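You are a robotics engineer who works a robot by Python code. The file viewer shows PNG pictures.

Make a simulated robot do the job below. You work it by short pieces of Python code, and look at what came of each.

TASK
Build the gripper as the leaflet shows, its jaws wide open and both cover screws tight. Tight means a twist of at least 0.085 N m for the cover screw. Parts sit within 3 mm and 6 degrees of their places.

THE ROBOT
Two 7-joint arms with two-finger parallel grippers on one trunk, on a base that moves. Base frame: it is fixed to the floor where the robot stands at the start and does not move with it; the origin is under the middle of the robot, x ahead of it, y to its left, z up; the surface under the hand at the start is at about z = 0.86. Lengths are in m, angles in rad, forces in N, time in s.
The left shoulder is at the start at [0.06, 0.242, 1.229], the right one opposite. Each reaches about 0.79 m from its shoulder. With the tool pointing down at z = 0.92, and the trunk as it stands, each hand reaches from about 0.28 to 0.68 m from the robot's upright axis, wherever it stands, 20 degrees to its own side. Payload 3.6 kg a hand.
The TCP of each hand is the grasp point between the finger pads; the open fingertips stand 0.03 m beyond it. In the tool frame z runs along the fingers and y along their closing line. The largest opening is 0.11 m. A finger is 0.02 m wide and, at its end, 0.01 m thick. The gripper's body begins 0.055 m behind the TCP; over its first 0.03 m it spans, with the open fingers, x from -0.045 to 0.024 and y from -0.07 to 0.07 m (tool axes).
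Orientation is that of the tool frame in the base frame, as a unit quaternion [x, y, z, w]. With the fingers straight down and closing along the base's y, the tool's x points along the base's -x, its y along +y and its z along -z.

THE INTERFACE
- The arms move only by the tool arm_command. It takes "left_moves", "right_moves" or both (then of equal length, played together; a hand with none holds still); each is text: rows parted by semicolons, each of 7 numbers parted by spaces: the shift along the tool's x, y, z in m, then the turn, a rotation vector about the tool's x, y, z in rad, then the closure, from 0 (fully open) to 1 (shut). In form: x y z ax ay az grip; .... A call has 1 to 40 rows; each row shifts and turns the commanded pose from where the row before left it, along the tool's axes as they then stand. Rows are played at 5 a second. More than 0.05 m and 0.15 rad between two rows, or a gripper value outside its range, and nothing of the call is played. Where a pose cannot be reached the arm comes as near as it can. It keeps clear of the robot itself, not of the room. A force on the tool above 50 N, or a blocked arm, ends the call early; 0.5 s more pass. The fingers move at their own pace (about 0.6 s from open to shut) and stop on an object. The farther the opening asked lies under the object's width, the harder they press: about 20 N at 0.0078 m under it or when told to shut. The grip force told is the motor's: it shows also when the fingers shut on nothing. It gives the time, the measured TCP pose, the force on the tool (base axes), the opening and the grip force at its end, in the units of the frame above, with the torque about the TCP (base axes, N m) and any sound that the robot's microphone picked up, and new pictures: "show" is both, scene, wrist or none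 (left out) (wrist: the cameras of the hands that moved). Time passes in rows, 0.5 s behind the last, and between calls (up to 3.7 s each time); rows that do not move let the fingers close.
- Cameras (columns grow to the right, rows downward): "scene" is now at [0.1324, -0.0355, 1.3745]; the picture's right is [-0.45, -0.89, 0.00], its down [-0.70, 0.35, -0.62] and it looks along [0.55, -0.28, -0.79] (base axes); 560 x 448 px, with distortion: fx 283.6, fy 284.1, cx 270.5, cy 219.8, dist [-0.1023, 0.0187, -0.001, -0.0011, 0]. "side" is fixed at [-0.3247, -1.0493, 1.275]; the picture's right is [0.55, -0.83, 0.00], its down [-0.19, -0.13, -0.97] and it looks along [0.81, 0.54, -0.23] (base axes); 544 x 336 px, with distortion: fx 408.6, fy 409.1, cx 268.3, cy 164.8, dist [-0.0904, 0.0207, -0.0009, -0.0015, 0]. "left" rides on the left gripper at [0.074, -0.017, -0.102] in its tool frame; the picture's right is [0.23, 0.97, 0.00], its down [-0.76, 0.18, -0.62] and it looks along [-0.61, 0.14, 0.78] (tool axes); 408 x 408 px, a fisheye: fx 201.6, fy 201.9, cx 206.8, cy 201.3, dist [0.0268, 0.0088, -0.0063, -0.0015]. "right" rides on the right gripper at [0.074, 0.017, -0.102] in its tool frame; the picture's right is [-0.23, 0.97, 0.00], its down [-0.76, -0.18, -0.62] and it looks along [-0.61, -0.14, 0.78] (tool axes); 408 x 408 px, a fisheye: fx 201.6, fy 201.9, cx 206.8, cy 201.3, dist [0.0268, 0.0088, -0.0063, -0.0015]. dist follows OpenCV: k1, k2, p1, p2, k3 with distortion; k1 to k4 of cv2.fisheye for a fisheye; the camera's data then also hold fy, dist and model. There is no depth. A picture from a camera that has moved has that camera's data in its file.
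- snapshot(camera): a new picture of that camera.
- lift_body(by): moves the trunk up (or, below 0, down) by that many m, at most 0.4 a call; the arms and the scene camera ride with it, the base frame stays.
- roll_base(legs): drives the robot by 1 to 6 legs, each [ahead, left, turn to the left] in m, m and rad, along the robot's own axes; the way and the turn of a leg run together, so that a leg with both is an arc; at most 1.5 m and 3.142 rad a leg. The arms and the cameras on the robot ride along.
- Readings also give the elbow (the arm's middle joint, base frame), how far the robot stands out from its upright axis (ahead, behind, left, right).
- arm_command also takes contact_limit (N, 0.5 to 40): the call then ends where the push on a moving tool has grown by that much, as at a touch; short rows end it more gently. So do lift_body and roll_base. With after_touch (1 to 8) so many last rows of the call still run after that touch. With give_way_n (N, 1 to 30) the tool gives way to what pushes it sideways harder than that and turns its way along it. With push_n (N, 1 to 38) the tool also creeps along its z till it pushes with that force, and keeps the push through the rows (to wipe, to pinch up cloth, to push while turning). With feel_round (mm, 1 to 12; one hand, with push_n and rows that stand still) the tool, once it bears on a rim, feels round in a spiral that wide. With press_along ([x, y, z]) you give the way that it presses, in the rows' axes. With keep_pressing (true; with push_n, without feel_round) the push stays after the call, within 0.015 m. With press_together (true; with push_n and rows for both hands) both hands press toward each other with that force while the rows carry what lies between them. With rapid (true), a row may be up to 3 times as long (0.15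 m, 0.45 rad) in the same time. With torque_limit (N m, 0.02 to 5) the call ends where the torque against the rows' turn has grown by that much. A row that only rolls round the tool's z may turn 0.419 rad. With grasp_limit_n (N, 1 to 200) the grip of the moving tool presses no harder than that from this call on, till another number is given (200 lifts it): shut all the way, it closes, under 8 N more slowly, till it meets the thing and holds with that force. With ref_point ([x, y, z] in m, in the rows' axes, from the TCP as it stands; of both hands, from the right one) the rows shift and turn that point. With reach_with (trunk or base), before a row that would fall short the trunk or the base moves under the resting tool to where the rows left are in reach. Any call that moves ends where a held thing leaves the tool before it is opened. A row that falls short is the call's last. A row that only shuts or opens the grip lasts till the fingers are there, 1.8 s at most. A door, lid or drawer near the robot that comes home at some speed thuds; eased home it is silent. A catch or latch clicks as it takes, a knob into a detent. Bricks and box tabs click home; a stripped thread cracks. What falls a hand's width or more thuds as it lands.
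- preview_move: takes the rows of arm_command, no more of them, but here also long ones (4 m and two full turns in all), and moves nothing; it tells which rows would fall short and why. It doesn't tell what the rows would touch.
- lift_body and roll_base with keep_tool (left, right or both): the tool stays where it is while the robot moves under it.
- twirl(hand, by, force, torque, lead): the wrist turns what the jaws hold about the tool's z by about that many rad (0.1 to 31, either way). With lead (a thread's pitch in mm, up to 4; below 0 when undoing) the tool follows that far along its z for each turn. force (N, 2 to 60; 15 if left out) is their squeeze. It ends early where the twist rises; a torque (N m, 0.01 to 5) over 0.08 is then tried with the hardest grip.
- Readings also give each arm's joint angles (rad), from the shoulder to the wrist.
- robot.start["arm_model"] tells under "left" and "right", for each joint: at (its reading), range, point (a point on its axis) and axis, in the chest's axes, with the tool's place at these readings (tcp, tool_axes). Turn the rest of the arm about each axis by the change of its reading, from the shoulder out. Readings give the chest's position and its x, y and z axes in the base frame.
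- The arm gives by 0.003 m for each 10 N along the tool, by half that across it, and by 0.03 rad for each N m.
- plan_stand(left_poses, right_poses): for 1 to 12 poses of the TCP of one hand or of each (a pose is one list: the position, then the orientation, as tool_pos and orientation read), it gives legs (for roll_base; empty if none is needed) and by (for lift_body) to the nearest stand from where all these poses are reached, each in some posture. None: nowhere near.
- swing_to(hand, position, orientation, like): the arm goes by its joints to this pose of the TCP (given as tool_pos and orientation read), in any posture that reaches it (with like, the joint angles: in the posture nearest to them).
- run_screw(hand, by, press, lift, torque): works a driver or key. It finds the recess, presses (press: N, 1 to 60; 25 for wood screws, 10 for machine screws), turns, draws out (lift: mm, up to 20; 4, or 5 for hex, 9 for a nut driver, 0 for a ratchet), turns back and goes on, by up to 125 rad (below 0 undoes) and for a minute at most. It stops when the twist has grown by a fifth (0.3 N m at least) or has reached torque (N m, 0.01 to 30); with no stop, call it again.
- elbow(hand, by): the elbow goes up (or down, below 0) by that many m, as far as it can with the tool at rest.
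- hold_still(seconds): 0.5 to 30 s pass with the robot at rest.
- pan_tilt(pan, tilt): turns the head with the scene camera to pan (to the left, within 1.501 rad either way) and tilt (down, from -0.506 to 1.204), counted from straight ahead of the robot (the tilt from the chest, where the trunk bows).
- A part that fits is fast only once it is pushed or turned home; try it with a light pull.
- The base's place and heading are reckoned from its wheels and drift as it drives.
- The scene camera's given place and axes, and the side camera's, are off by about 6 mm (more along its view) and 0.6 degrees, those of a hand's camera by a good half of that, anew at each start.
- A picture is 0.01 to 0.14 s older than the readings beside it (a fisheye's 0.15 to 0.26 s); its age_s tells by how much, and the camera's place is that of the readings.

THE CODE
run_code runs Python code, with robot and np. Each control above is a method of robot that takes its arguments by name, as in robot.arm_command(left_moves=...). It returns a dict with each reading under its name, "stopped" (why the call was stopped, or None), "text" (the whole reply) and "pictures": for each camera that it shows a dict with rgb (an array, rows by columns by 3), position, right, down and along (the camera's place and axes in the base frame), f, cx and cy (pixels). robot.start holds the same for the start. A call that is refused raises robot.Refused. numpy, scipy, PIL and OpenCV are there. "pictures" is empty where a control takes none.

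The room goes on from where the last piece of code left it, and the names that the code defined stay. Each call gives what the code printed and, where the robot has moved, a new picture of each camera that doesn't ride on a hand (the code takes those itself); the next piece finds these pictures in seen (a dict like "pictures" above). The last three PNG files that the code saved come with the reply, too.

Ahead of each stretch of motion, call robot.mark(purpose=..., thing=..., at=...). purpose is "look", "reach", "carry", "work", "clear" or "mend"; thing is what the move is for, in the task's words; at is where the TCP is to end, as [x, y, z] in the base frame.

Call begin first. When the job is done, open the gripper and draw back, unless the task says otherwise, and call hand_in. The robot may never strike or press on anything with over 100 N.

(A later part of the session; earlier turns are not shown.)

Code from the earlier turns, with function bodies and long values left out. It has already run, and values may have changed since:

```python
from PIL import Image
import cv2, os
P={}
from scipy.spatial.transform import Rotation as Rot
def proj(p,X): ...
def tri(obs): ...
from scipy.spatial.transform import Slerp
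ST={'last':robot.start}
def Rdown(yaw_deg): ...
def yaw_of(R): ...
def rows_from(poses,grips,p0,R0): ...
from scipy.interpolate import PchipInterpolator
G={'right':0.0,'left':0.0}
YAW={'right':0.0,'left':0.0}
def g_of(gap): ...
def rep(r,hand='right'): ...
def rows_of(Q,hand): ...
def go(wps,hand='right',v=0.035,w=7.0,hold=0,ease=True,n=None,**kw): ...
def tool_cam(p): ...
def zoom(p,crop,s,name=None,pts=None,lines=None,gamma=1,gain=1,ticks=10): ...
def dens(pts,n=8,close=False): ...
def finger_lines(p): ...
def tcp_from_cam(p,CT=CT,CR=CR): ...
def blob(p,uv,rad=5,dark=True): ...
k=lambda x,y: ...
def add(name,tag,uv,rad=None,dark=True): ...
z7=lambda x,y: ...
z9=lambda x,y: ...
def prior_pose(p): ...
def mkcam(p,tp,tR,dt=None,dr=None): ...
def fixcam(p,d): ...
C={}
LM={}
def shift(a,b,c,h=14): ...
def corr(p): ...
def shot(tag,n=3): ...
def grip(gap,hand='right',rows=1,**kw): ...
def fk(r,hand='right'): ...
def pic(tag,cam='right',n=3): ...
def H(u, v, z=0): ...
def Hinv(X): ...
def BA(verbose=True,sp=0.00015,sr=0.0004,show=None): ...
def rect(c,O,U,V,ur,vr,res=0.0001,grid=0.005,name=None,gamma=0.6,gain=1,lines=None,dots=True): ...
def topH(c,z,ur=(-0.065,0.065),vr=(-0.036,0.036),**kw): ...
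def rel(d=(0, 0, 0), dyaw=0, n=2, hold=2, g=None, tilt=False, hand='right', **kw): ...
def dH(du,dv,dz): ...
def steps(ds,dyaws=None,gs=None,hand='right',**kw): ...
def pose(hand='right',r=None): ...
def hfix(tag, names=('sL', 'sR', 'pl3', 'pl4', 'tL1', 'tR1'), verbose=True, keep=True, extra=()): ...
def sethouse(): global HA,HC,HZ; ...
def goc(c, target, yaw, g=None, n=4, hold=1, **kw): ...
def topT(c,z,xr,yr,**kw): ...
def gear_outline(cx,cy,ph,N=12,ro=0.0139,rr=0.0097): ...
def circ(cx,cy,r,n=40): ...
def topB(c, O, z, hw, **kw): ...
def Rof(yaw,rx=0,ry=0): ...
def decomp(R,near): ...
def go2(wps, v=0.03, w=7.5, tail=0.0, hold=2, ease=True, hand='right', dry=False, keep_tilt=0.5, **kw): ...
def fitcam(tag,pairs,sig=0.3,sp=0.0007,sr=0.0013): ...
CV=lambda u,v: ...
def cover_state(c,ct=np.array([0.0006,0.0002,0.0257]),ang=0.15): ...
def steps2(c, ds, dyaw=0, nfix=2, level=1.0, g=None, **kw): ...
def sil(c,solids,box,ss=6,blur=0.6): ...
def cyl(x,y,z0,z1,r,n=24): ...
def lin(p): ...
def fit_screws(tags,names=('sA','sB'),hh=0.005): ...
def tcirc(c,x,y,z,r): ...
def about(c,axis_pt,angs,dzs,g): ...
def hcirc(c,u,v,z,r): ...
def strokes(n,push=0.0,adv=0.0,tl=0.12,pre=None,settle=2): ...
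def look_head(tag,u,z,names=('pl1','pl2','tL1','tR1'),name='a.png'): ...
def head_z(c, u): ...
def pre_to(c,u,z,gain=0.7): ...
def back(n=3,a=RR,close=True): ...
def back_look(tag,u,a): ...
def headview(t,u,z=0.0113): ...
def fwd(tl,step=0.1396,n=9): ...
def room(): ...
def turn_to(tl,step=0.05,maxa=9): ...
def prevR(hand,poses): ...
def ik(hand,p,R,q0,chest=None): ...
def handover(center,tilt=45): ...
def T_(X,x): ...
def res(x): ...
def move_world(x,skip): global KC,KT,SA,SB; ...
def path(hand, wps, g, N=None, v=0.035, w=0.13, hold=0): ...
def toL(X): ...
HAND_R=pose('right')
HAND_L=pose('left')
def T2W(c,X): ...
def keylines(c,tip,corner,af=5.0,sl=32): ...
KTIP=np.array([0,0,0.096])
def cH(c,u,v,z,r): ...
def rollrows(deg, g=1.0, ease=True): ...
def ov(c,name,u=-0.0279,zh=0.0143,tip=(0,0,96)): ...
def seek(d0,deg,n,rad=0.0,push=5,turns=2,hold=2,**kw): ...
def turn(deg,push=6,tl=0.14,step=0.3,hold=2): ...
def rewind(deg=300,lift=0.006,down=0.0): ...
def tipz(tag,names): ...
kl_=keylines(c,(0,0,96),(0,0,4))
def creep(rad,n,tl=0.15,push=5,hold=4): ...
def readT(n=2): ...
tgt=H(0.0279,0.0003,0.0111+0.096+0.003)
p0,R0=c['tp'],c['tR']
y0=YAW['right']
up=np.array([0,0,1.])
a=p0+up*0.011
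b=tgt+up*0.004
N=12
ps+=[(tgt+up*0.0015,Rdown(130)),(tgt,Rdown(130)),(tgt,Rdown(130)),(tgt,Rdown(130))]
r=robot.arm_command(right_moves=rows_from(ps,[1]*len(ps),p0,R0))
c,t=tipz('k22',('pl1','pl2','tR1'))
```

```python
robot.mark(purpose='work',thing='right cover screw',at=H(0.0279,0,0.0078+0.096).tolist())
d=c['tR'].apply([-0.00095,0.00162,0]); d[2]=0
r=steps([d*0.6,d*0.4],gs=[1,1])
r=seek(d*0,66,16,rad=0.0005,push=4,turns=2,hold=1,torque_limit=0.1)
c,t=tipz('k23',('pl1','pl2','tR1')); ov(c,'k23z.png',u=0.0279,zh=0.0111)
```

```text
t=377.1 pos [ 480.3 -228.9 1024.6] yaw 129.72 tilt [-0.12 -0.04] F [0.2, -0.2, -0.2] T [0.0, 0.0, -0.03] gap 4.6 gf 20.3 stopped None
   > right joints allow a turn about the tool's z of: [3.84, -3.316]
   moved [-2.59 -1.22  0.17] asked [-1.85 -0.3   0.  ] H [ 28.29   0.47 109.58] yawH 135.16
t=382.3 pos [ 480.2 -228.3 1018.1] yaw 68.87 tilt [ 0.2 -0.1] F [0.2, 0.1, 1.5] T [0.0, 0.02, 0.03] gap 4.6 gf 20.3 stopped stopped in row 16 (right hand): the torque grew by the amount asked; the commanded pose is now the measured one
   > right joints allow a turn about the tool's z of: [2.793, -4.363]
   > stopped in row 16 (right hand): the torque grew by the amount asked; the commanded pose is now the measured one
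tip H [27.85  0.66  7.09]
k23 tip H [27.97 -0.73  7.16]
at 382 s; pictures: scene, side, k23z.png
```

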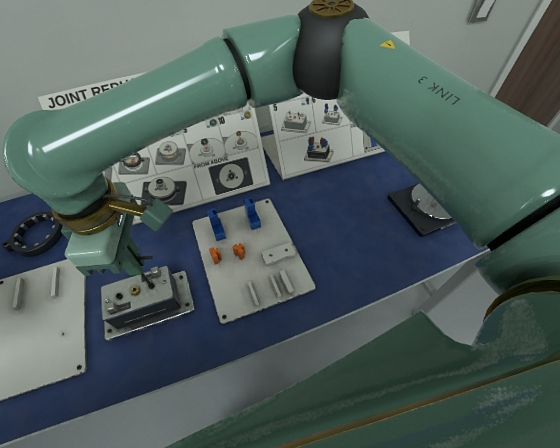

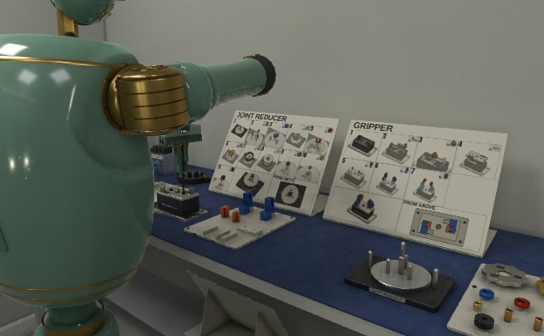

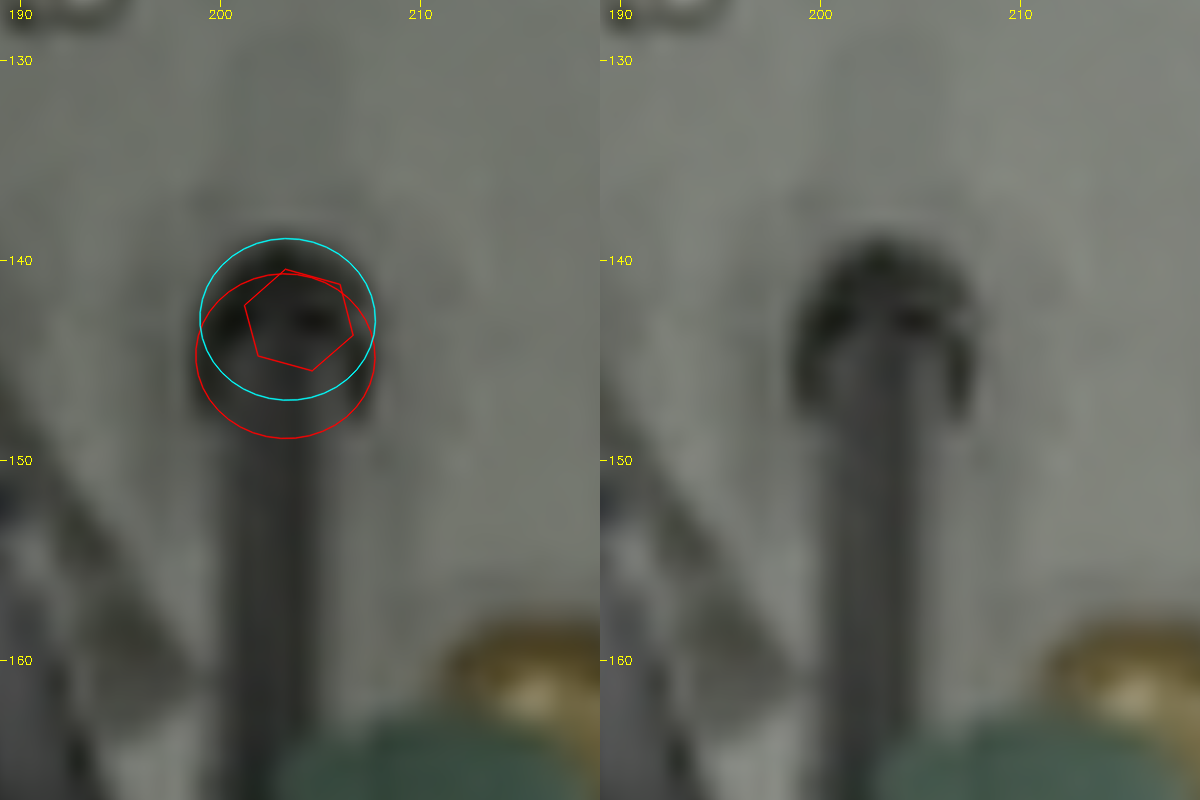

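```python
r=creep(0.5,20,tl=0.14,hold=2); readT(1)
```

```text
t=388.5 pos [ 479.4 -229.6 1018.7] yaw 48.11 tilt [0.54 0.38] F [0.1, -0.2, 1.7] T [0.02, 0.01, 0.09] gap 4.7 gf 20.1 stopped stopped in row 17 (right hand): the torque grew by the amount asked; the commanded pose is now the measured one
   > right joints allow a turn about the tool's z of: [2.443, -4.712]
   > stopped in row 17 (right hand): the torque grew by the amount asked; the commanded pose is now the measured one
   dyaw -20.76
Tz [0.09, 0.07] mean 0.080 gap 0.0047 yaw 48.01 [0.56, -0.16, 1.76]
at 389 s; pictures: scene, side
```

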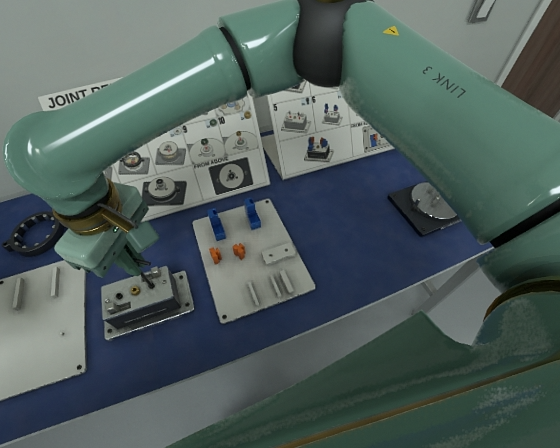

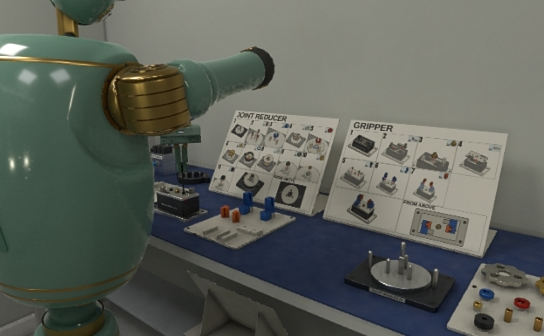

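```python
r=creep(0.06,3,tl=0.12,hold=2); readT(2)
```

```text
t=390.9 pos [ 479.5 -229.7 1019.5] yaw 44.66 tilt [0.78 0.53] F [2.3, 1.1, 3.9] T [0.06, -0.03, 0.11] gap 4.8 gf 20.2 stopped None
   > right joints allow a turn about the tool's z of: [2.443, -4.887]
   dyaw -3.35
Tz [0.11, 0.11, 0.07] mean 0.097 gap 0.0047 yaw 44.64 [0.49, 0.21, 3.49]
at 392 s; pictures: scene, side
```

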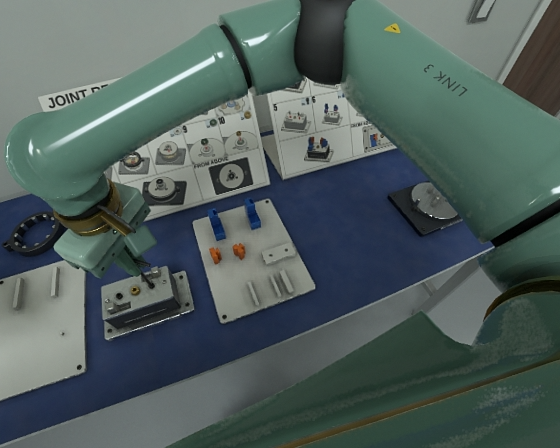

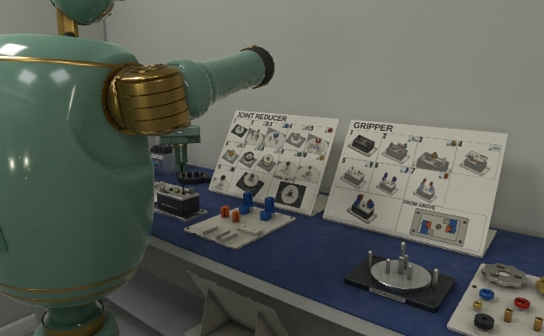

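```python
r=creep(0.1,4,tl=0.12,hold=2); readT(2)
c,t=tipz('k24',('pl1','pl2','tR1'))
a=zoom(c,(170,125,230,205),10,None,lines=[kl_[0],kl_[-1]],gamma=0.6); Image.fromarray(a).save('k24k.png')
```

```text
t=393.1 pos [ 480. -228. 1019.] yaw 42.32 tilt [0.42 0.09] F [-0.9, -0.4, 0.6] T [-0.04, 0.01, 0.12] gap 4.7 gf 19.9 stopped stopped in row 3 (right hand): the torque grew by the amount asked; the commanded pose is now the measured one
   > right joints allow a turn about the tool's z of: [2.443, -4.887]
   > stopped in row 3 (right hand): the torque grew by the amount asked; the commanded pose is now the measured one
   dyaw -2.33
Tz [0.12, 0.09, 0.06] mean 0.090 gap 0.0047 yaw 42.30 [-0.13, -0.73, 1.61]
k24 tip H [ 2.73e+01 -1.00e-02  7.90e+00]
at 394 s; pictures: scene, side, k24k.png
```

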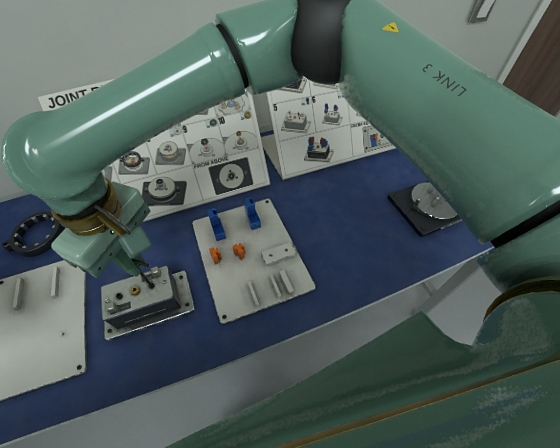

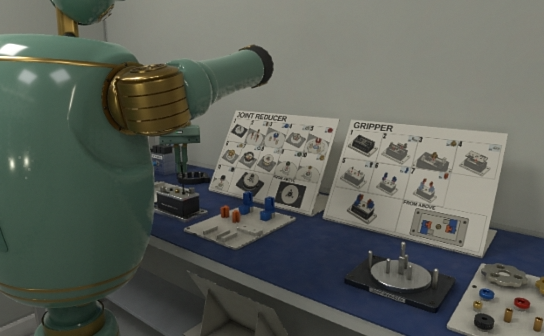

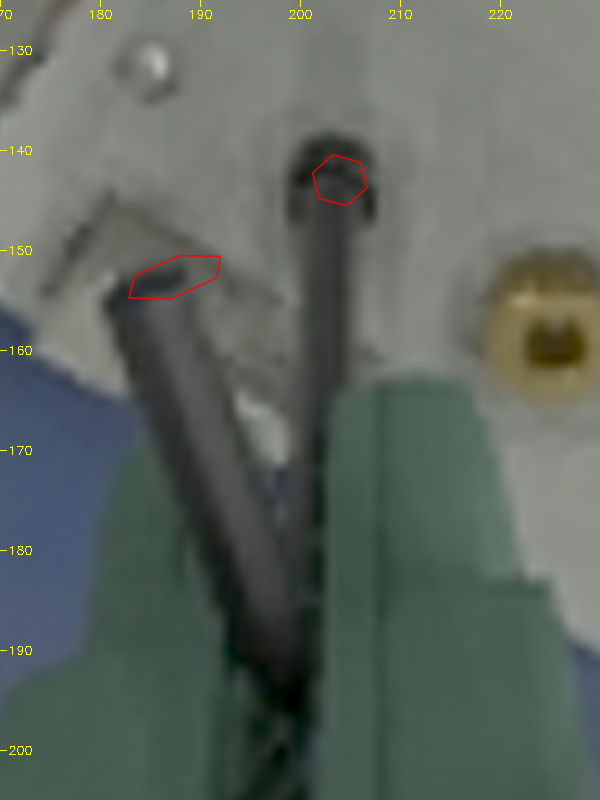

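```python
pRh,RRh3=HAND_R; pLh,RLh=HAND_L; zL=RLh.apply([0,0,1.])
robot.mark(purpose='carry',thing='hex key back to the tray',at=pRh.tolist())
p0,R0=pose(); Rz=lambda a:Rot.from_euler('z',a,degrees=True)
# out of the recess first (3 rows), left still
pre=[(p0,Rz(2.5)*R0),(p0+up*0.004,Rz(3.5)*R0),(p0+up*0.012,Rz(4)*R0)]
def path_from(p0,R0,g0,wps,g,N=None,v=0.035,w=0.13):
    Ps=np.array([p0]+[a for a,b in wps]); Rs=Rot.concatenate([R0]+[b for a,b in wps]); gs=np.r_[g0,g]
    ang=np.array([(Rs[i].inv()*Rs[i+1]).magnitude() for i in range(len(wps))])
    cst=np.maximum(np.maximum(np.linalg.norm(np.diff(Ps,axis=0),axis=1)/v,ang/w),0.3); s_=np.r_[0,np.cumsum(cst)]
    N=N or int(np.ceil(s_[-1]*1.22))+1
    tt=np.linspace(0,1,401); vel=np.clip(np.minimum(tt,1-tt)/0.18,0.2,1); u=np.r_[0,np.cumsum((vel[1:]+vel[:-1])/2)]; t=np.interp(np.linspace(0,1,N+1),tt,u/u[-1])[1:]*s_[-1]; t=np.minimum(t,s_[-1])
    pp=PchipInterpolator(s_,Ps,axis=0)(t); rr=Slerp(s_,Rs)(t); gg=np.interp(t,s_,gs)
    return [(pp[i],rr[i]) for i in range(N)],list(gg)
psR,gR=path_from(*pre[-1],1,[(p0+up*0.03+[-0.004,-0.012,0],Rdown(72)),(np.array([0.458,-0.33,1.058]),Rot.from_rotvec([np.radians(18),0,0])*Rdown(140)),(pRh,RRh3)],[1,1,1],w=0.135)
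psR=pre+psR; N=len(psR); print(N)
pl0,Rl0=pose('left')
psL,gL=path_from(pl0,Rl0,G['left'],[(np.array([0.46,-0.15,1.085]),RLh),(pLh-zL*0.05,RLh)],[G['left']]*2,N=N-6)
psL=[(pl0,Rl0)]*8+psL; psR+= [psR[-1]]*2
psL+=[psL[-1]]*2; psR+=[psR[-1]]*2
tR=rows_from(psR,[1]*len(psR),p0,R0); tL=rows_from(psL,[G['left']]*len(psL),pl0,Rl0)
print(len(psR),len(psL),robot.preview_move(left_moves=tL,right_moves=tR)['text'])
for a,b in list(zip(psR,psL))[::3]: print(np.round(a[0]*1000),np.round((a[0]+a[1].apply(KTIP))*1000),np.round(b[0]*1000))
```

```text
27
31 31 every row is in reach
[ 480. -228. 1019.] [ 481. -228.  923.] [ 459.   35. 1039.]
[ 480. -228. 1032.] [ 481. -228.  936.] [ 459.   35. 1039.]
[ 478. -233. 1042.] [ 479. -233.  946.] [ 459.   35. 1039.]
[ 474. -247. 1051.] [ 476. -243.  955.] [ 459.   23. 1044.]
[ 469. -271. 1055.] [ 473. -258.  960.] [ 460.  -29. 1063.]
[ 463. -302. 1057.] [ 467. -279.  964.] [ 460.  -89. 1079.]
[ 457. -333. 1058.] [ 458. -302.  967.] [ 460. -150. 1085.]
[ 452. -367. 1058.] [ 459. -317.  977.] [ 459. -211. 1084.]
[ 448. -397. 1058.] [ 455. -333.  987.] [ 457. -273. 1080.]
[ 447. -404. 1058.] [ 453. -337.  990.] [ 456. -314. 1073.]
[ 447. -404. 1058.] [ 453. -337.  990.] [ 456. -319. 1072.]
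at 394 s; pictures: scene, side
```

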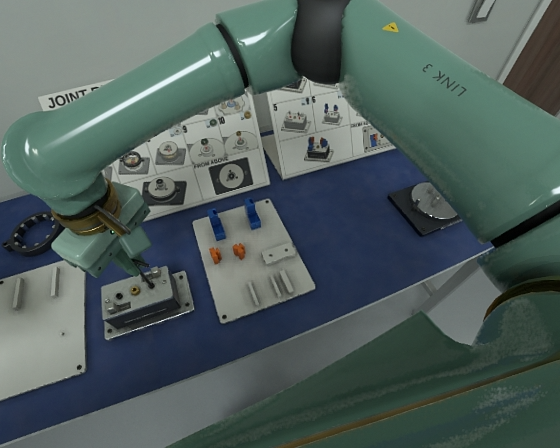

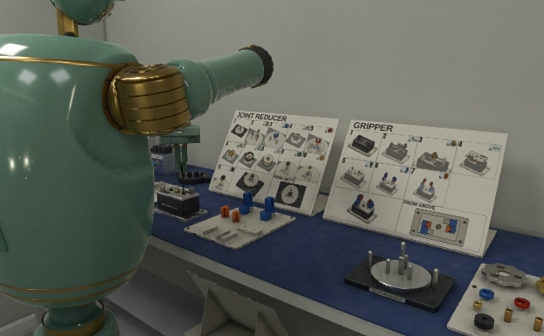

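```python
r=robot.arm_command(left_moves=tL,right_moves=tR); YAW['right']=175; rep(r); rep(r,'left')
c=shot('k25'); zoom(c,(120,100,280,260),5,'k25.png',gamma=0.7,lines=[kl_[0],kl_[-1]])
pl=pic('l5','left'); pr_,Rr_=pose(); KWr=pr_+Rr_.apply(np.array([[0,0,96],[0,0,4],[32,0,4]])/1000)
zoom(pl,(130,90,290,250),5,'l5.png',gamma=0.8,lines=[proj(pl,KWr)])
pLn,RLn=pose('left'); print(np.round(RLn.inv().apply(KWr-pLn)*1000,1))
```

```text
t=401.2 pos [ 445.9 -403.5 1058.6] yaw 174.25 tilt [ 3.77 39.89] F [0.3, 0.1, -0.3] T [0.01, -0.04, -0.01] gap 4.8 gf 20.1 stopped None
   > left joints allow a turn about the tool's z of: [3.316, -2.967]
   > right joints allow a turn about the tool's z of: [4.712, -1.571]
t=401.2 pos [ 454.5 -314.8 1073. ] yaw -94.94 tilt [ -3.53 -40.31] F [-0.9, -0.4, -0.6] T [0.04, -0.03, -0.02] gap 25.8 gf 0.2 stopped None
   > left joints allow a turn about the tool's z of: [3.316, -2.967]
   > right joints allow a turn about the tool's z of: [4.712, -1.571]
[[ 43.   -0.3  74.3]
 [-48.9  -0.9  73.2]
 [-49.2  31.1  73.5]]
at 401 s; pictures: scene, side, k25.png, l5.png
```

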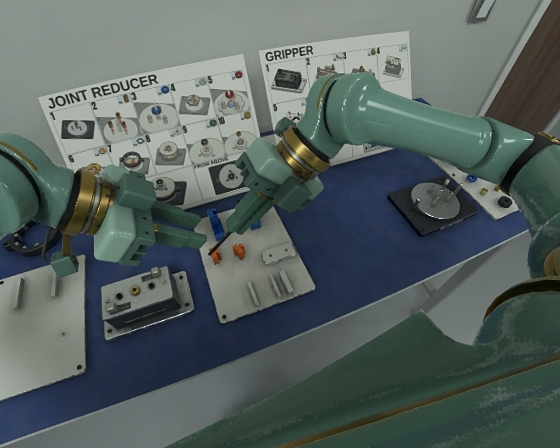

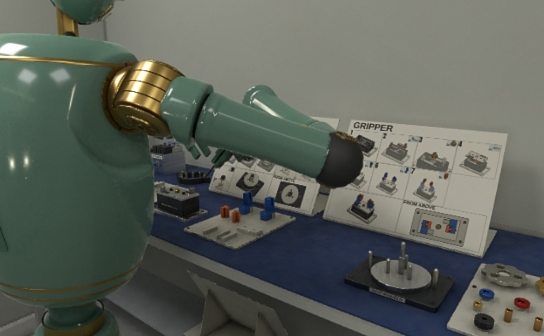

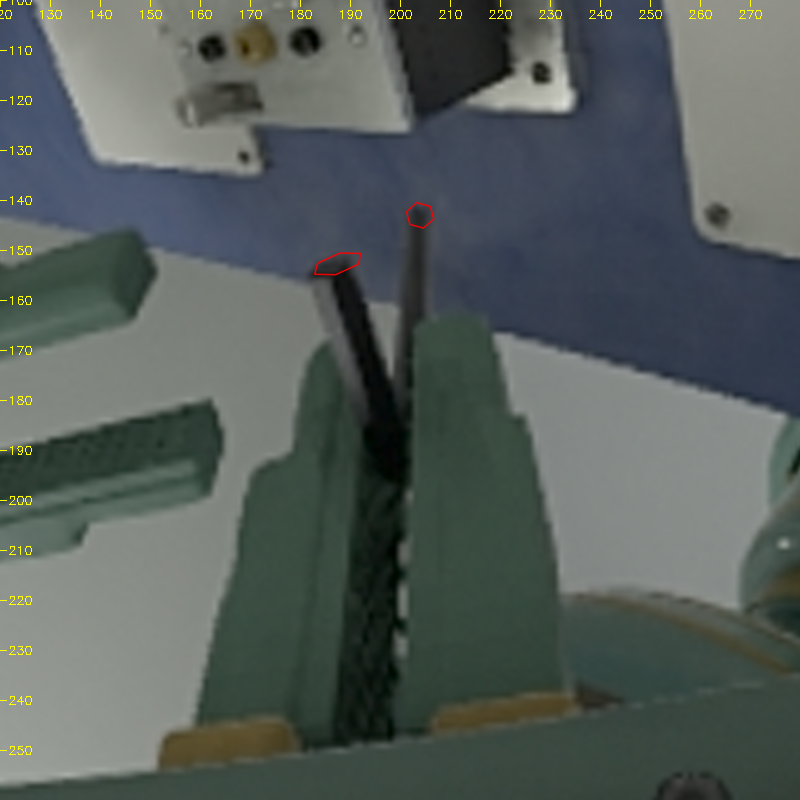

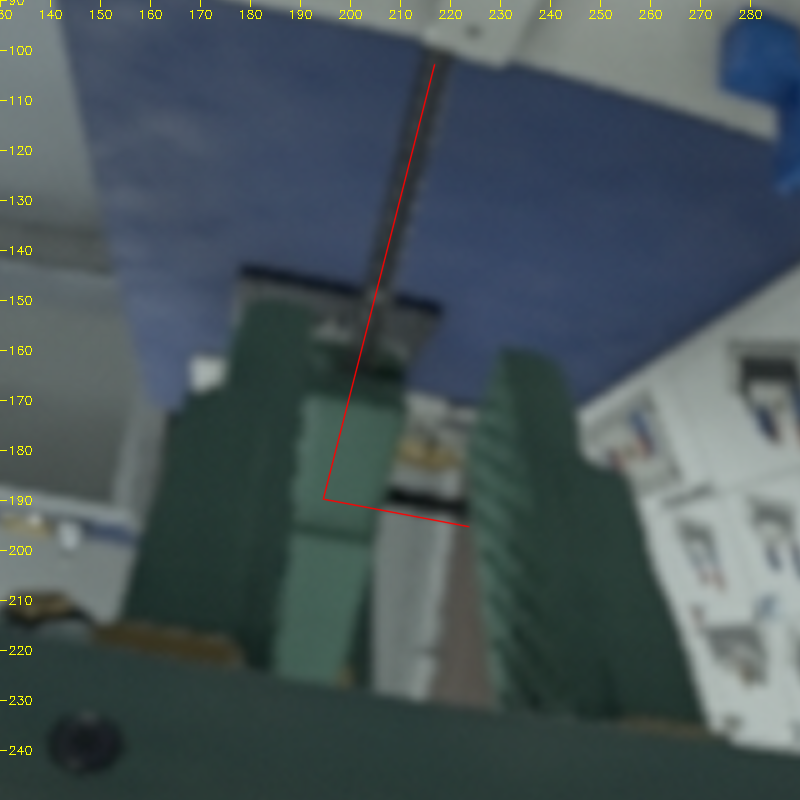

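```python
robot.mark(purpose='reach',thing='hex key',at=pLh.tolist())
d=np.array([-0.003,-0.0005,0.0525]); fr=np.diff([0,0.2,0.5,0.78,0.94,1.0])
gs=[g_of(x) for x in (0.025,0.024,0.022,0.02,0.018)]
rows=['%.5f %.5f %.5f 0 0 0 %.4f'%(*(d*f),g) for f,g in zip(fr,gs)]+['0 0 0 0 0 0 %.4f'%gs[-1]]
r=robot.arm_command(left_moves='; '.join(rows)); G['left']=gs[-1]; rep(r,'left'); rep(r)
pr_,Rr_=pose(); KWr=pr_+Rr_.apply(np.array([[0,0,96],[0,0,4],[32,0,4]])/1000)
pLn,RLn=pose('left'); kin=RLn.inv().apply(KWr-pLn); print(np.round(kin*1000,1))
if abs(kin[:2,1]).max()<0.0025 and abs(kin[:2,2].mean()-0.021)<0.004:
    r=robot.arm_command(left_moves='0 0 0 0 0 0 1; 0 0 0 0 0 0 1'); G['left']=1.0; rep(r,'left'); rep(r)
c=shot('k26'); zoom(c,(120,100,280,260),5,'k26.png',gamma=0.7)
```

```text
t=403.0 pos [ 451.6 -355.  1038.7] yaw -95.21 tilt [ -3.89 -40.29] F [0.6, 0.0, -0.3] T [-0.01, 0.02, 0.03] gap 17.7 gf 0.0 stopped None
   > left joints allow a turn about the tool's z of: [3.142, -2.793]
t=403.0 pos [ 445.9 -403.6 1058.6] yaw 174.21 tilt [ 3.72 39.93] F [0.2, -0.2, -0.7] T [-0.02, 0.01, -0.01] gap 4.8 gf 19.7 stopped None
   > left joints allow a turn about the tool's z of: [3.142, -2.793]
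[[ 47.3  -0.9  21.6]
 [-44.7  -1.4  20.5]
 [-44.8  30.6  20.6]]
t=403.8 pos [ 451.6 -355.1 1038.5] yaw -95.47 tilt [ -4.06 -40.34] F [-2.3, 0.6, 0.8] T [-0.03, -0.09, -0.11] gap 4.8 gf 20.0 stopped None
   > left joints allow a turn about the tool's z of: [3.142, -2.793]
t=403.8 pos [ 446.3 -403.7 1058.4] yaw 174.24 tilt [ 3.78 39.87] F [2.8, -0.7, -1.3] T [-0.04, -0.01, 0.03] gap 4.8 gf 19.8 stopped None
   > left joints allow a turn about the tool's z of: [3.142, -2.793]
at 404 s; pictures: scene, side, k26.png
```

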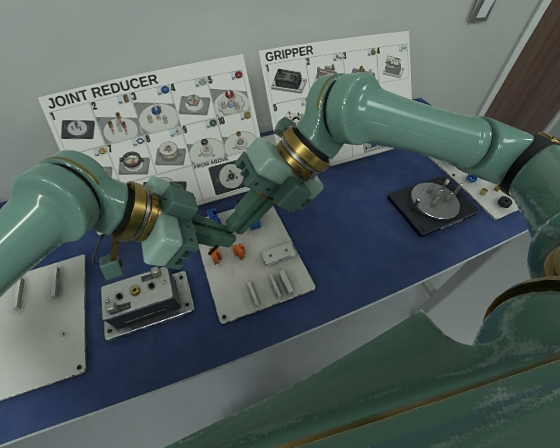

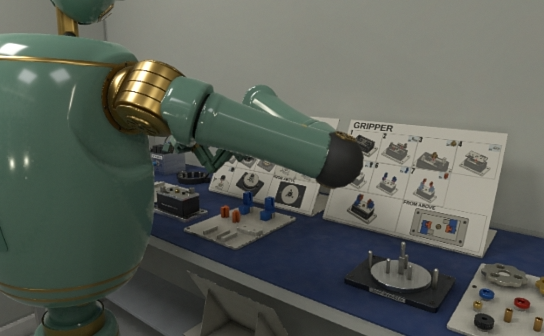

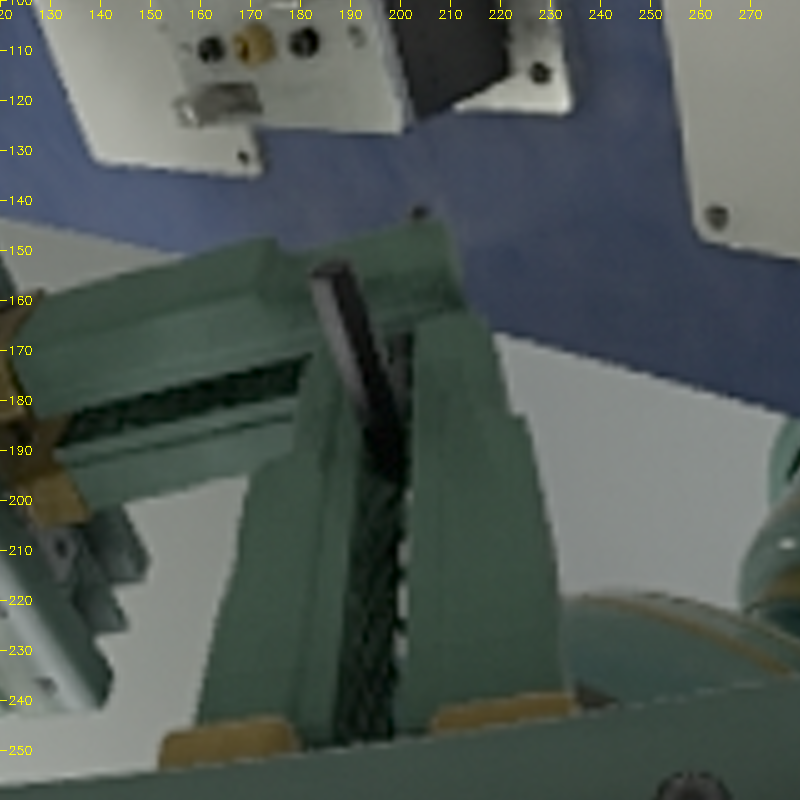

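```python
J1=np.array([0.595,-0.38,0.895]); J2=np.array([0.595,-0.465,0.895])
for t in P:
    if t in C:
        c=C[t]; uv=proj(c,np.array([J1,J2])); dd=np.linalg.norm(c['position']-J1)
        if np.all(np.hypot(uv[:,0]-206,uv[:,1]-201)<215) and uv[0,1]<240 and uv[:,1].min()>5 and uv[:,0].max()<403 and dd<0.36: print(t,np.round(uv).tolist(),np.round(c['position']*1000),'%.0f'%(dd*1000))
```

```text
r6 [[303.0, 226.0], [302.0, 260.0]] [ 529. -165. 1074.] 287
r7 [[306.0, 226.0], [305.0, 261.0]] [ 529. -170. 1068.] 280
r8 [[310.0, 235.0], [307.0, 269.0]] [ 529. -168. 1053.] 272
r9 [[311.0, 234.0], [308.0, 268.0]] [ 530. -172. 1052.] 269
r50 [[97.0, 61.0], [178.0, 31.0]] [ 558. -485. 1098.] 232
r51 [[99.0, 60.0], [181.0, 31.0]] [ 558. -483. 1098.] 231
k15 [[362.0, 161.0], [380.0, 188.0]] [ 551. -132. 1121.] 338
k17 [[329.0, 207.0], [335.0, 235.0]] [ 531. -112. 1124.] 358
k18 [[365.0, 158.0], [383.0, 186.0]] [ 552. -135. 1118.] 334
k21 [[41.0, 147.0], [4.0, 131.0]] [ 417. -204. 1117.] 335
k24 [[71.0, 161.0], [27.0, 141.0]] [ 409. -263. 1116.] 312
at 404 s; pictures: none, as the robot has not moved
```

```python
def look(c,X,size=0.06,res=0.0003,gamma=0.7,lines=None,label=None,upv=(0,0,1)):
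    # virtual pinhole view from camera c toward X
    X=np.array(X,float); w=X-c['position']; w/=np.linalg.norm(w); a=np.cross(w,upv); a/=np.linalg.norm(a); b=np.cross(w,a)
    n=int(2*size/res); g=(np.arange(n)-n/2)*res; A,B=np.meshgrid(g,g)
    uv=proj(c,X+A[...,None]*a+B[...,None]*b).astype(np.float32)
    src=255*(c['rgb'].astype(np.float32)/255)**gamma
    im=np.clip(cv2.remap(src,uv[...,0],uv[...,1],cv2.INTER_CUBIC),0,255).astype(np.uint8).copy()
    D=np.linalg.norm(X-c['position'])
    def to(Q):
        q=np.array(Q)-c['position']; s=D/(q@w); return np.stack([(q@a)*s/res+n/2,(q@b)*s/res+n/2],-1)
    for L in (lines or []):
        col=(255,0,0)
        if isinstance(L,tuple): L,col=L
        cv2.polylines(im,[np.round(to(L)*16).astype(np.int32)],False,col,1,cv2.LINE_AA,4)
    if label: cv2.putText(im,label,(4,16),0,0.5,(255,255,0),1)
    return im
Xc=np.array([0.565,-0.41,0.89]); ims=[]
for t in ['r2','r18','r25','r27','r31','r33','r43','r44','r50','r52','k1','k2','k25','k21','k23','k24']:
    if t in C: ims.append(look(C[t],Xc,0.09,0.0006,label=t+' '+str(np.round(C[t]['position']*1000).astype(int))))
while len(ims)%4: ims.append(ims[0]*0)
Image.fromarray(np.vstack([np.hstack(ims[i:i+4]) for i in range(0,len(ims),4)])).save('m.png')
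```

```text
at 404 s; pictures: m.png
```

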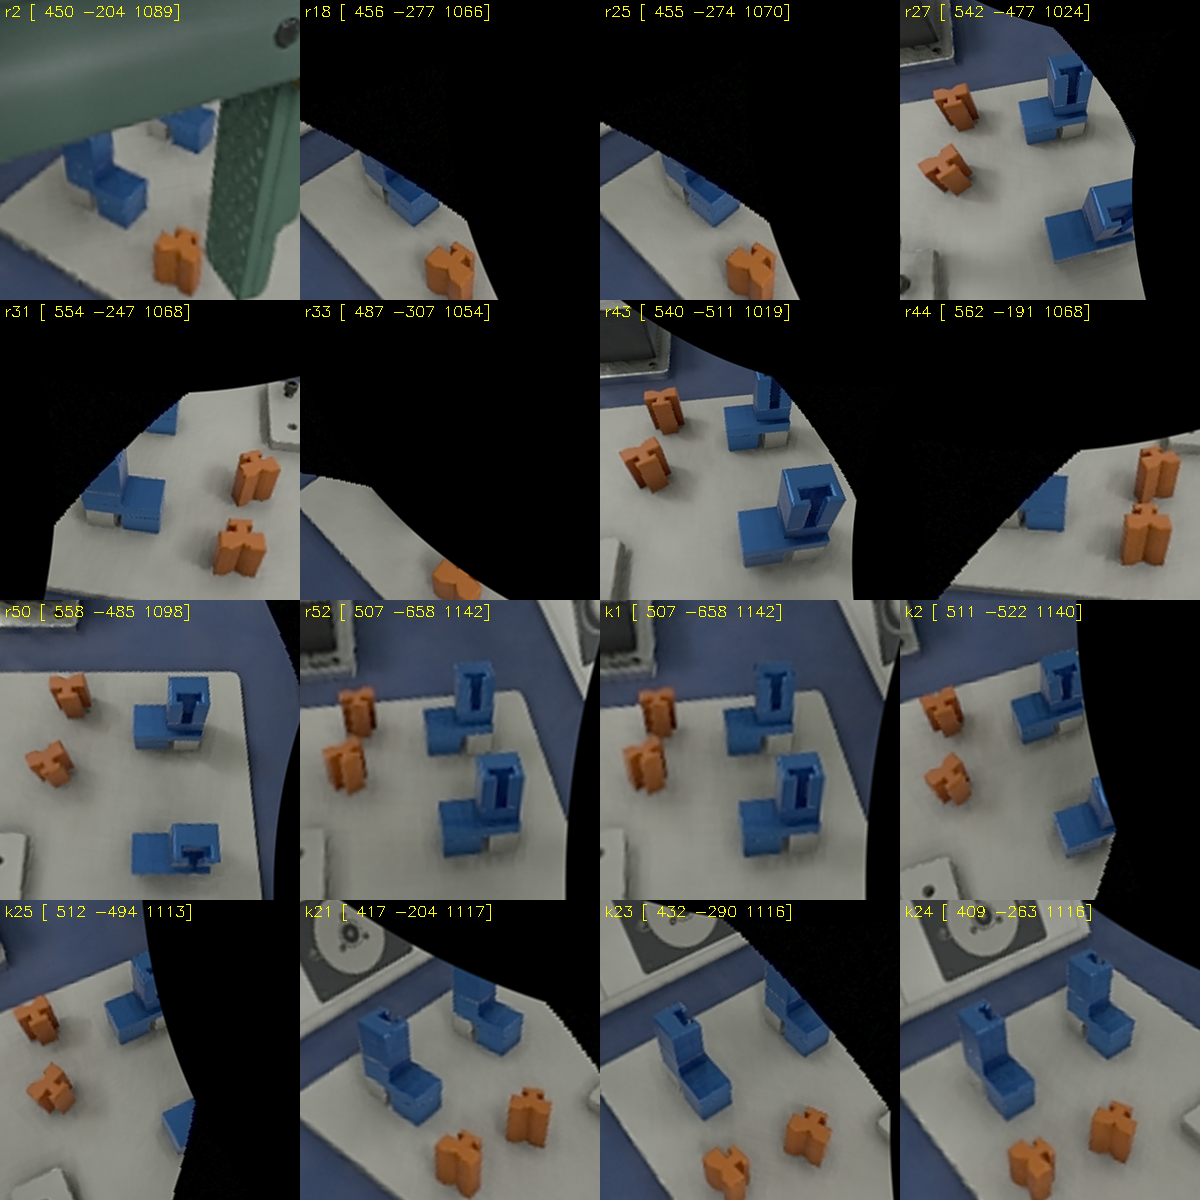

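```python
def crop_at(t,X,half=28,s=10,lines=None,gamma=0.6):
    c=C[t]; uv=np.round(proj(c,np.array(X))).astype(int)
    im=zoom(c,(uv[0]-half,uv[1]-half,uv[0]+half,uv[1]+half),s,None,gamma=gamma,lines=[(proj(c,L[0]),L[1]) if isinstance(L,tuple) else proj(c,L) for L in (lines or [])])
    cv2.putText(im,t,(im.shape[1]-50,im.shape[0]-8),0,0.6,(255,255,255),1); return im
Image.fromarray(np.vstack([np.hstack([crop_at('r43',J2,60,5),crop_at('r27',J1,50,6)]),np.hstack([crop_at('r50',J2,37.5,8),crop_at('r50',J1,37.5,8)])])).save('m.png')
```

```text
at 404 s; pictures: m.png
```

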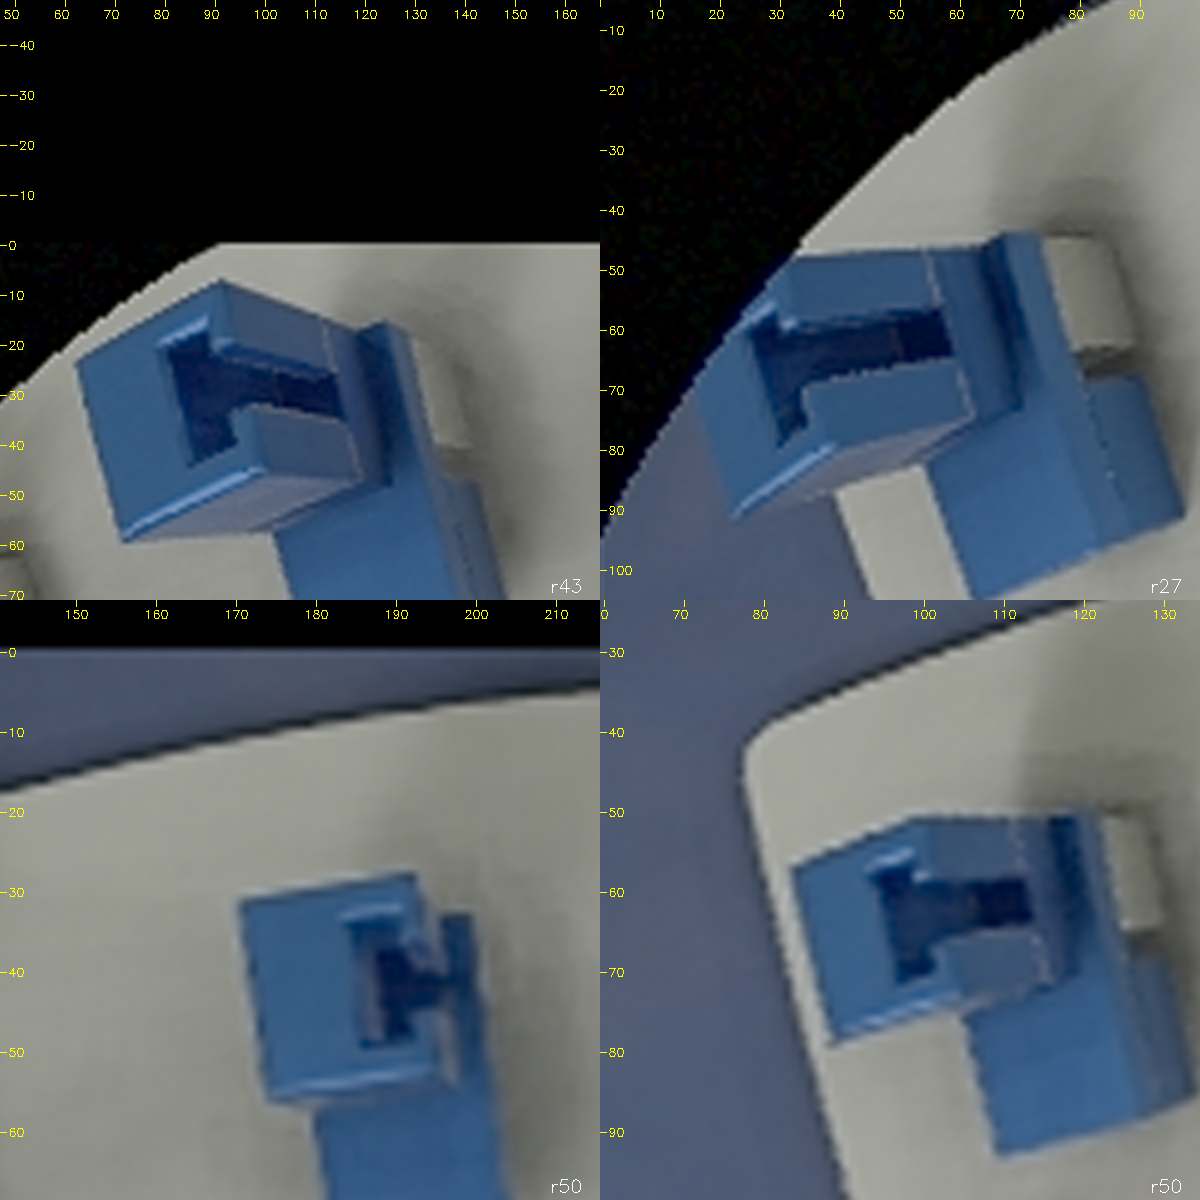

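```python
def cropb(t,box,s,lines=None,gamma=0.6):
    c=C[t]; im=zoom(c,box,s,None,gamma=gamma,lines=[(proj(c,L[0]),L[1]) if isinstance(L,tuple) else proj(c,L) for L in (lines or [])])
    cv2.putText(im,t,(im.shape[1]-50,im.shape[0]-8),0,0.6,(255,255,255),1); return im
def box3(o,ax,lo,hi):
    V=lambda i,j,k:o+ax@np.array([(lo[0],hi[0])[i],(lo[1],hi[1])[j],(lo[2],hi[2])[k]])
    Ls=[np.array([V(0,0,k),V(1,0,k),V(1,1,k),V(0,1,k),V(0,0,k)]) for k in (0,1)]+[np.array([V(i,j,0),V(i,j,1)]) for i in (0,1) for j in (0,1)]
    return Ls
for n,o in {'t++':[('r43',(62.4,23.0)),('r50',(170.3,31.0))],'t+-':[('r43',(91.4,7.2)),('r50',(192.5,27.5))],'t-+':[('r43',(71.6,59.6)),('r50',(174,56.5))],'t--':[('r43',(99,45)),('r50',(195.1,54.7))],'p+-':[('r43',(124.6,15.4)),('r50',(199.5,32.7))]}.items():
    X,e=tri([(C[t],uv) for t,uv in o]); print(n,np.round(X*1000,1),e)
Image.fromarray(np.vstack([np.hstack([cropb('r43',(55,0,155,100),6),cropb('r50',(145,15,220,90),8)]),np.hstack([crop_at('k24',J1,30,10),crop_at('r31',[0.59,-0.38,0.885],37.5,8)])])).save('m.png')
```

```text
t++ [ 586.3 -461.7  937.1] [array([ 1.34, -7.57]), array([-1.63,  4.33])]
t+- [ 584.5 -477.2  937.7] [array([ 2.53, -8.54]), array([-2.3 ,  4.53])]
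t-+ [ 566.7 -460.9  939.6] [array([ 0.1 , -6.31]), array([-0.72,  3.53])]
t-- [ 564.6 -476.   942.4] [array([ 0.76, -5.77]), array([-0.95,  2.95])]
p+- [ 583.6 -480.9  910.8] [array([ 2.12, -6.84]), array([-1.94,  3.92])]
at 404 s; pictures: m.png
```

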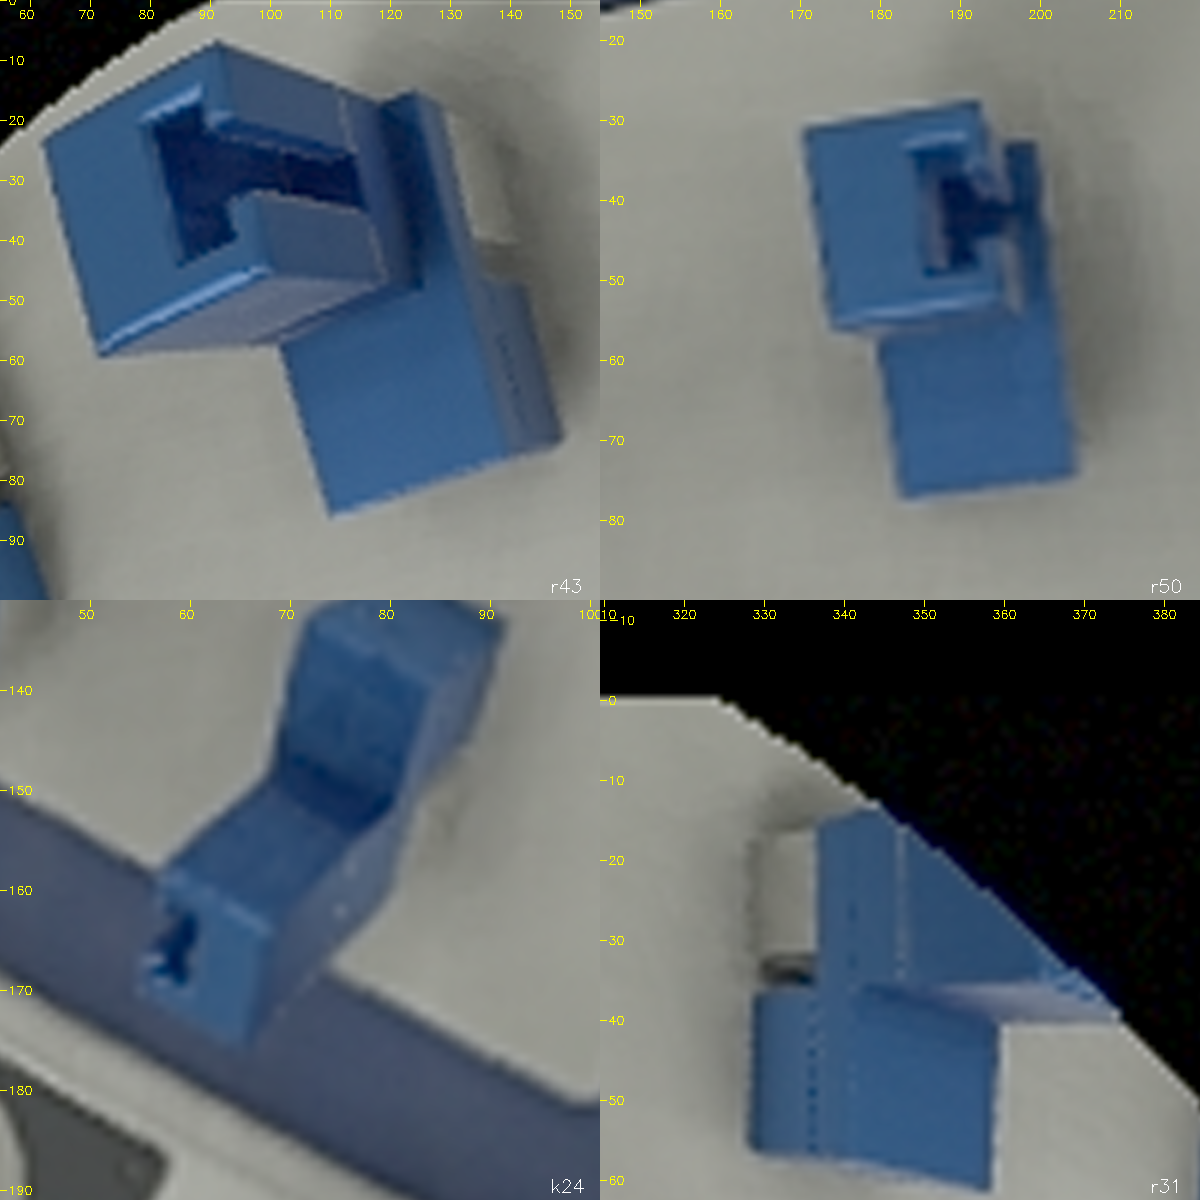

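```python
ims=[]
for t in ['r43','r27','r51','r52','k1','k24']:
    c=C[t]; ims.append(zoom(c,(0,0,408,300),1.45,None,gamma=0.8,ticks=50,pts=[proj(c,LM[n]) for n in ('pl1','pl2','pl3','pl4','tR1','tR2','hA','hB')]))
Image.fromarray(np.vstack([np.hstack(ims[i:i+2]) for i in (0,2,4)])).save('m.png')
```

```text
at 404 s; pictures: m.png
```

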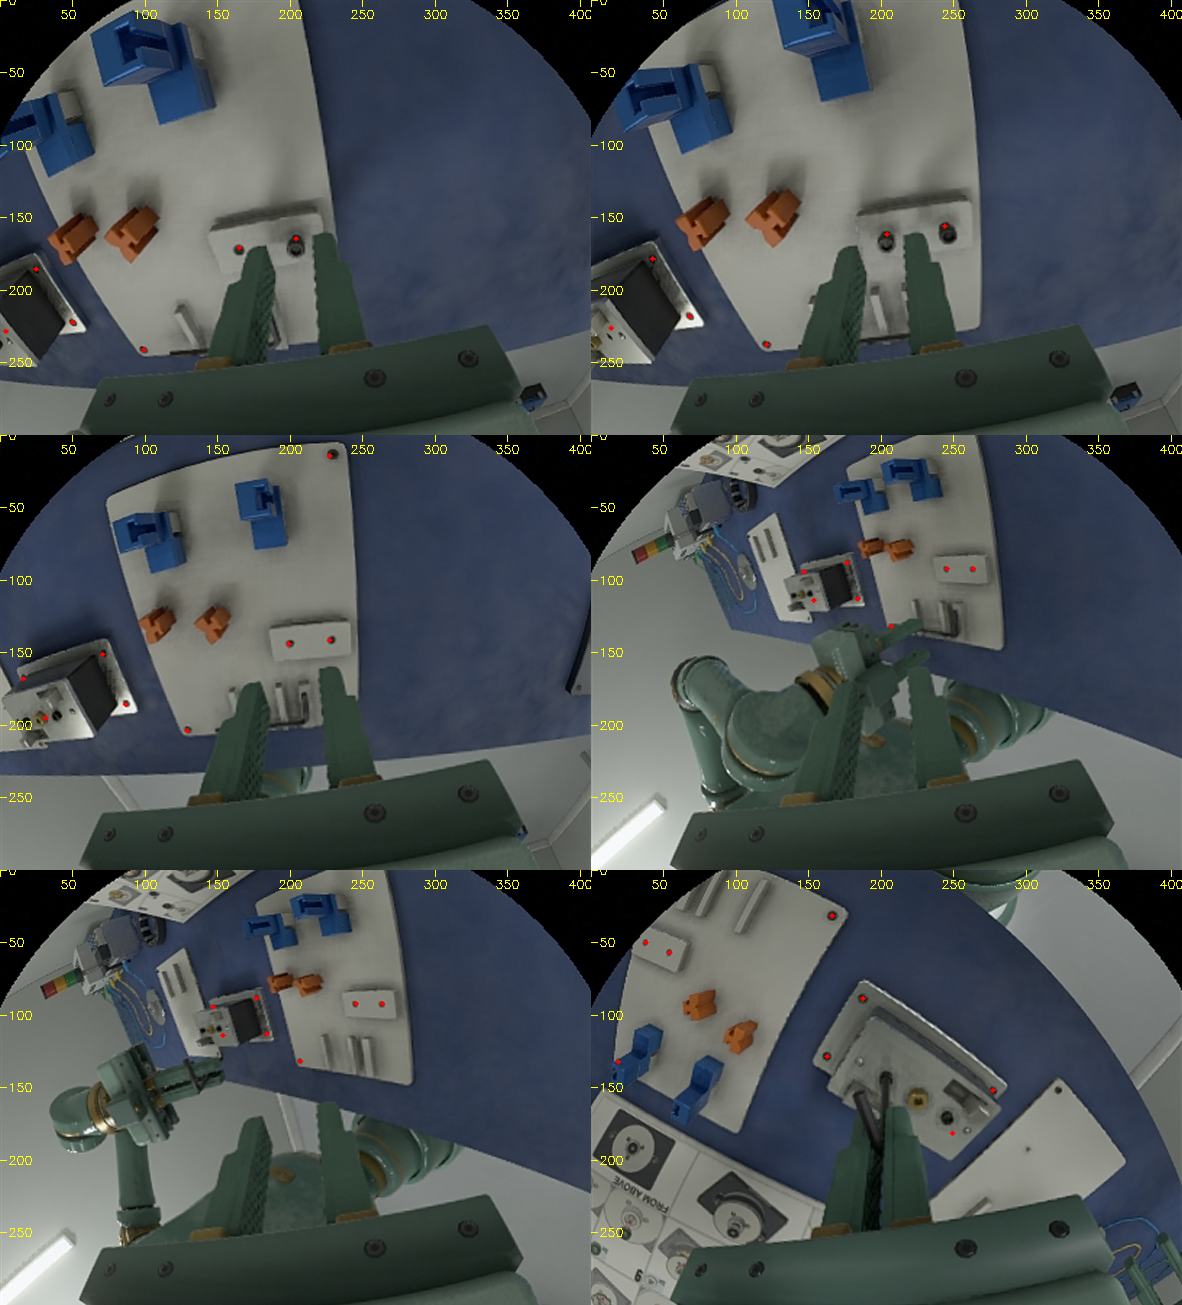

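```python
hfix('r51',('pl1','pl2','tR1','hA','hB'),keep=False); hfix('k1',('pl1','pl2','tR1','hA','hB'),keep=False); hfix('k24',('pl1','pl2','tR1','hA','hB'),keep=False)
Image.fromarray(np.vstack([np.hstack([cropb('r51',(150,20,210,80),10),cropb('r51',(72,42,132,102),10)]),np.hstack([cropb('r27',(10,35,110,135),6),cropb('k1',(163,5,248,90),600/85+1e-6)])])).save('m.png')
```

```text
r51 fix [-0.13  1.15 -0.39] [ 0.01  0.02 -0.  ] TCP H [260.25  24.6   85.11] yawH -172.92 [('pl1', [-0.2, 0.6]), ('pl2', [2.1, -1.0]), ('tR1', [-0.0, 0.1]), ('hA', [-0.2, 0.0]), ('hB', [-0.5, 0.0])]
k1 fix [ 0.09  0.01 -2.84] [-0.16 -0.01  0.01] TCP H [369.5   -7.68 169.65] yawH 180.72 [('pl1', [4.7, 2.3]), ('pl2', [3.3, -2.8]), ('tR1', [1.4, -1.2]), ('hA', [-0.6, 0.1]), ('hB', [-0.8, 0.0])]
k24 fix [-0.76 -0.01 -0.44] [0.02 0.02 0.01] TCP H [ 27.5   -0.61 103.46] yawH 47.75 [('pl1', [0.1, -0.2]), ('pl2', [0.1, 0.1]), ('tR1', [-0.2, -0.3]), ('hA', [0.1, 0.2]), ('hB', [0.3, 0.0])]
at 404 s; pictures: m.png
```

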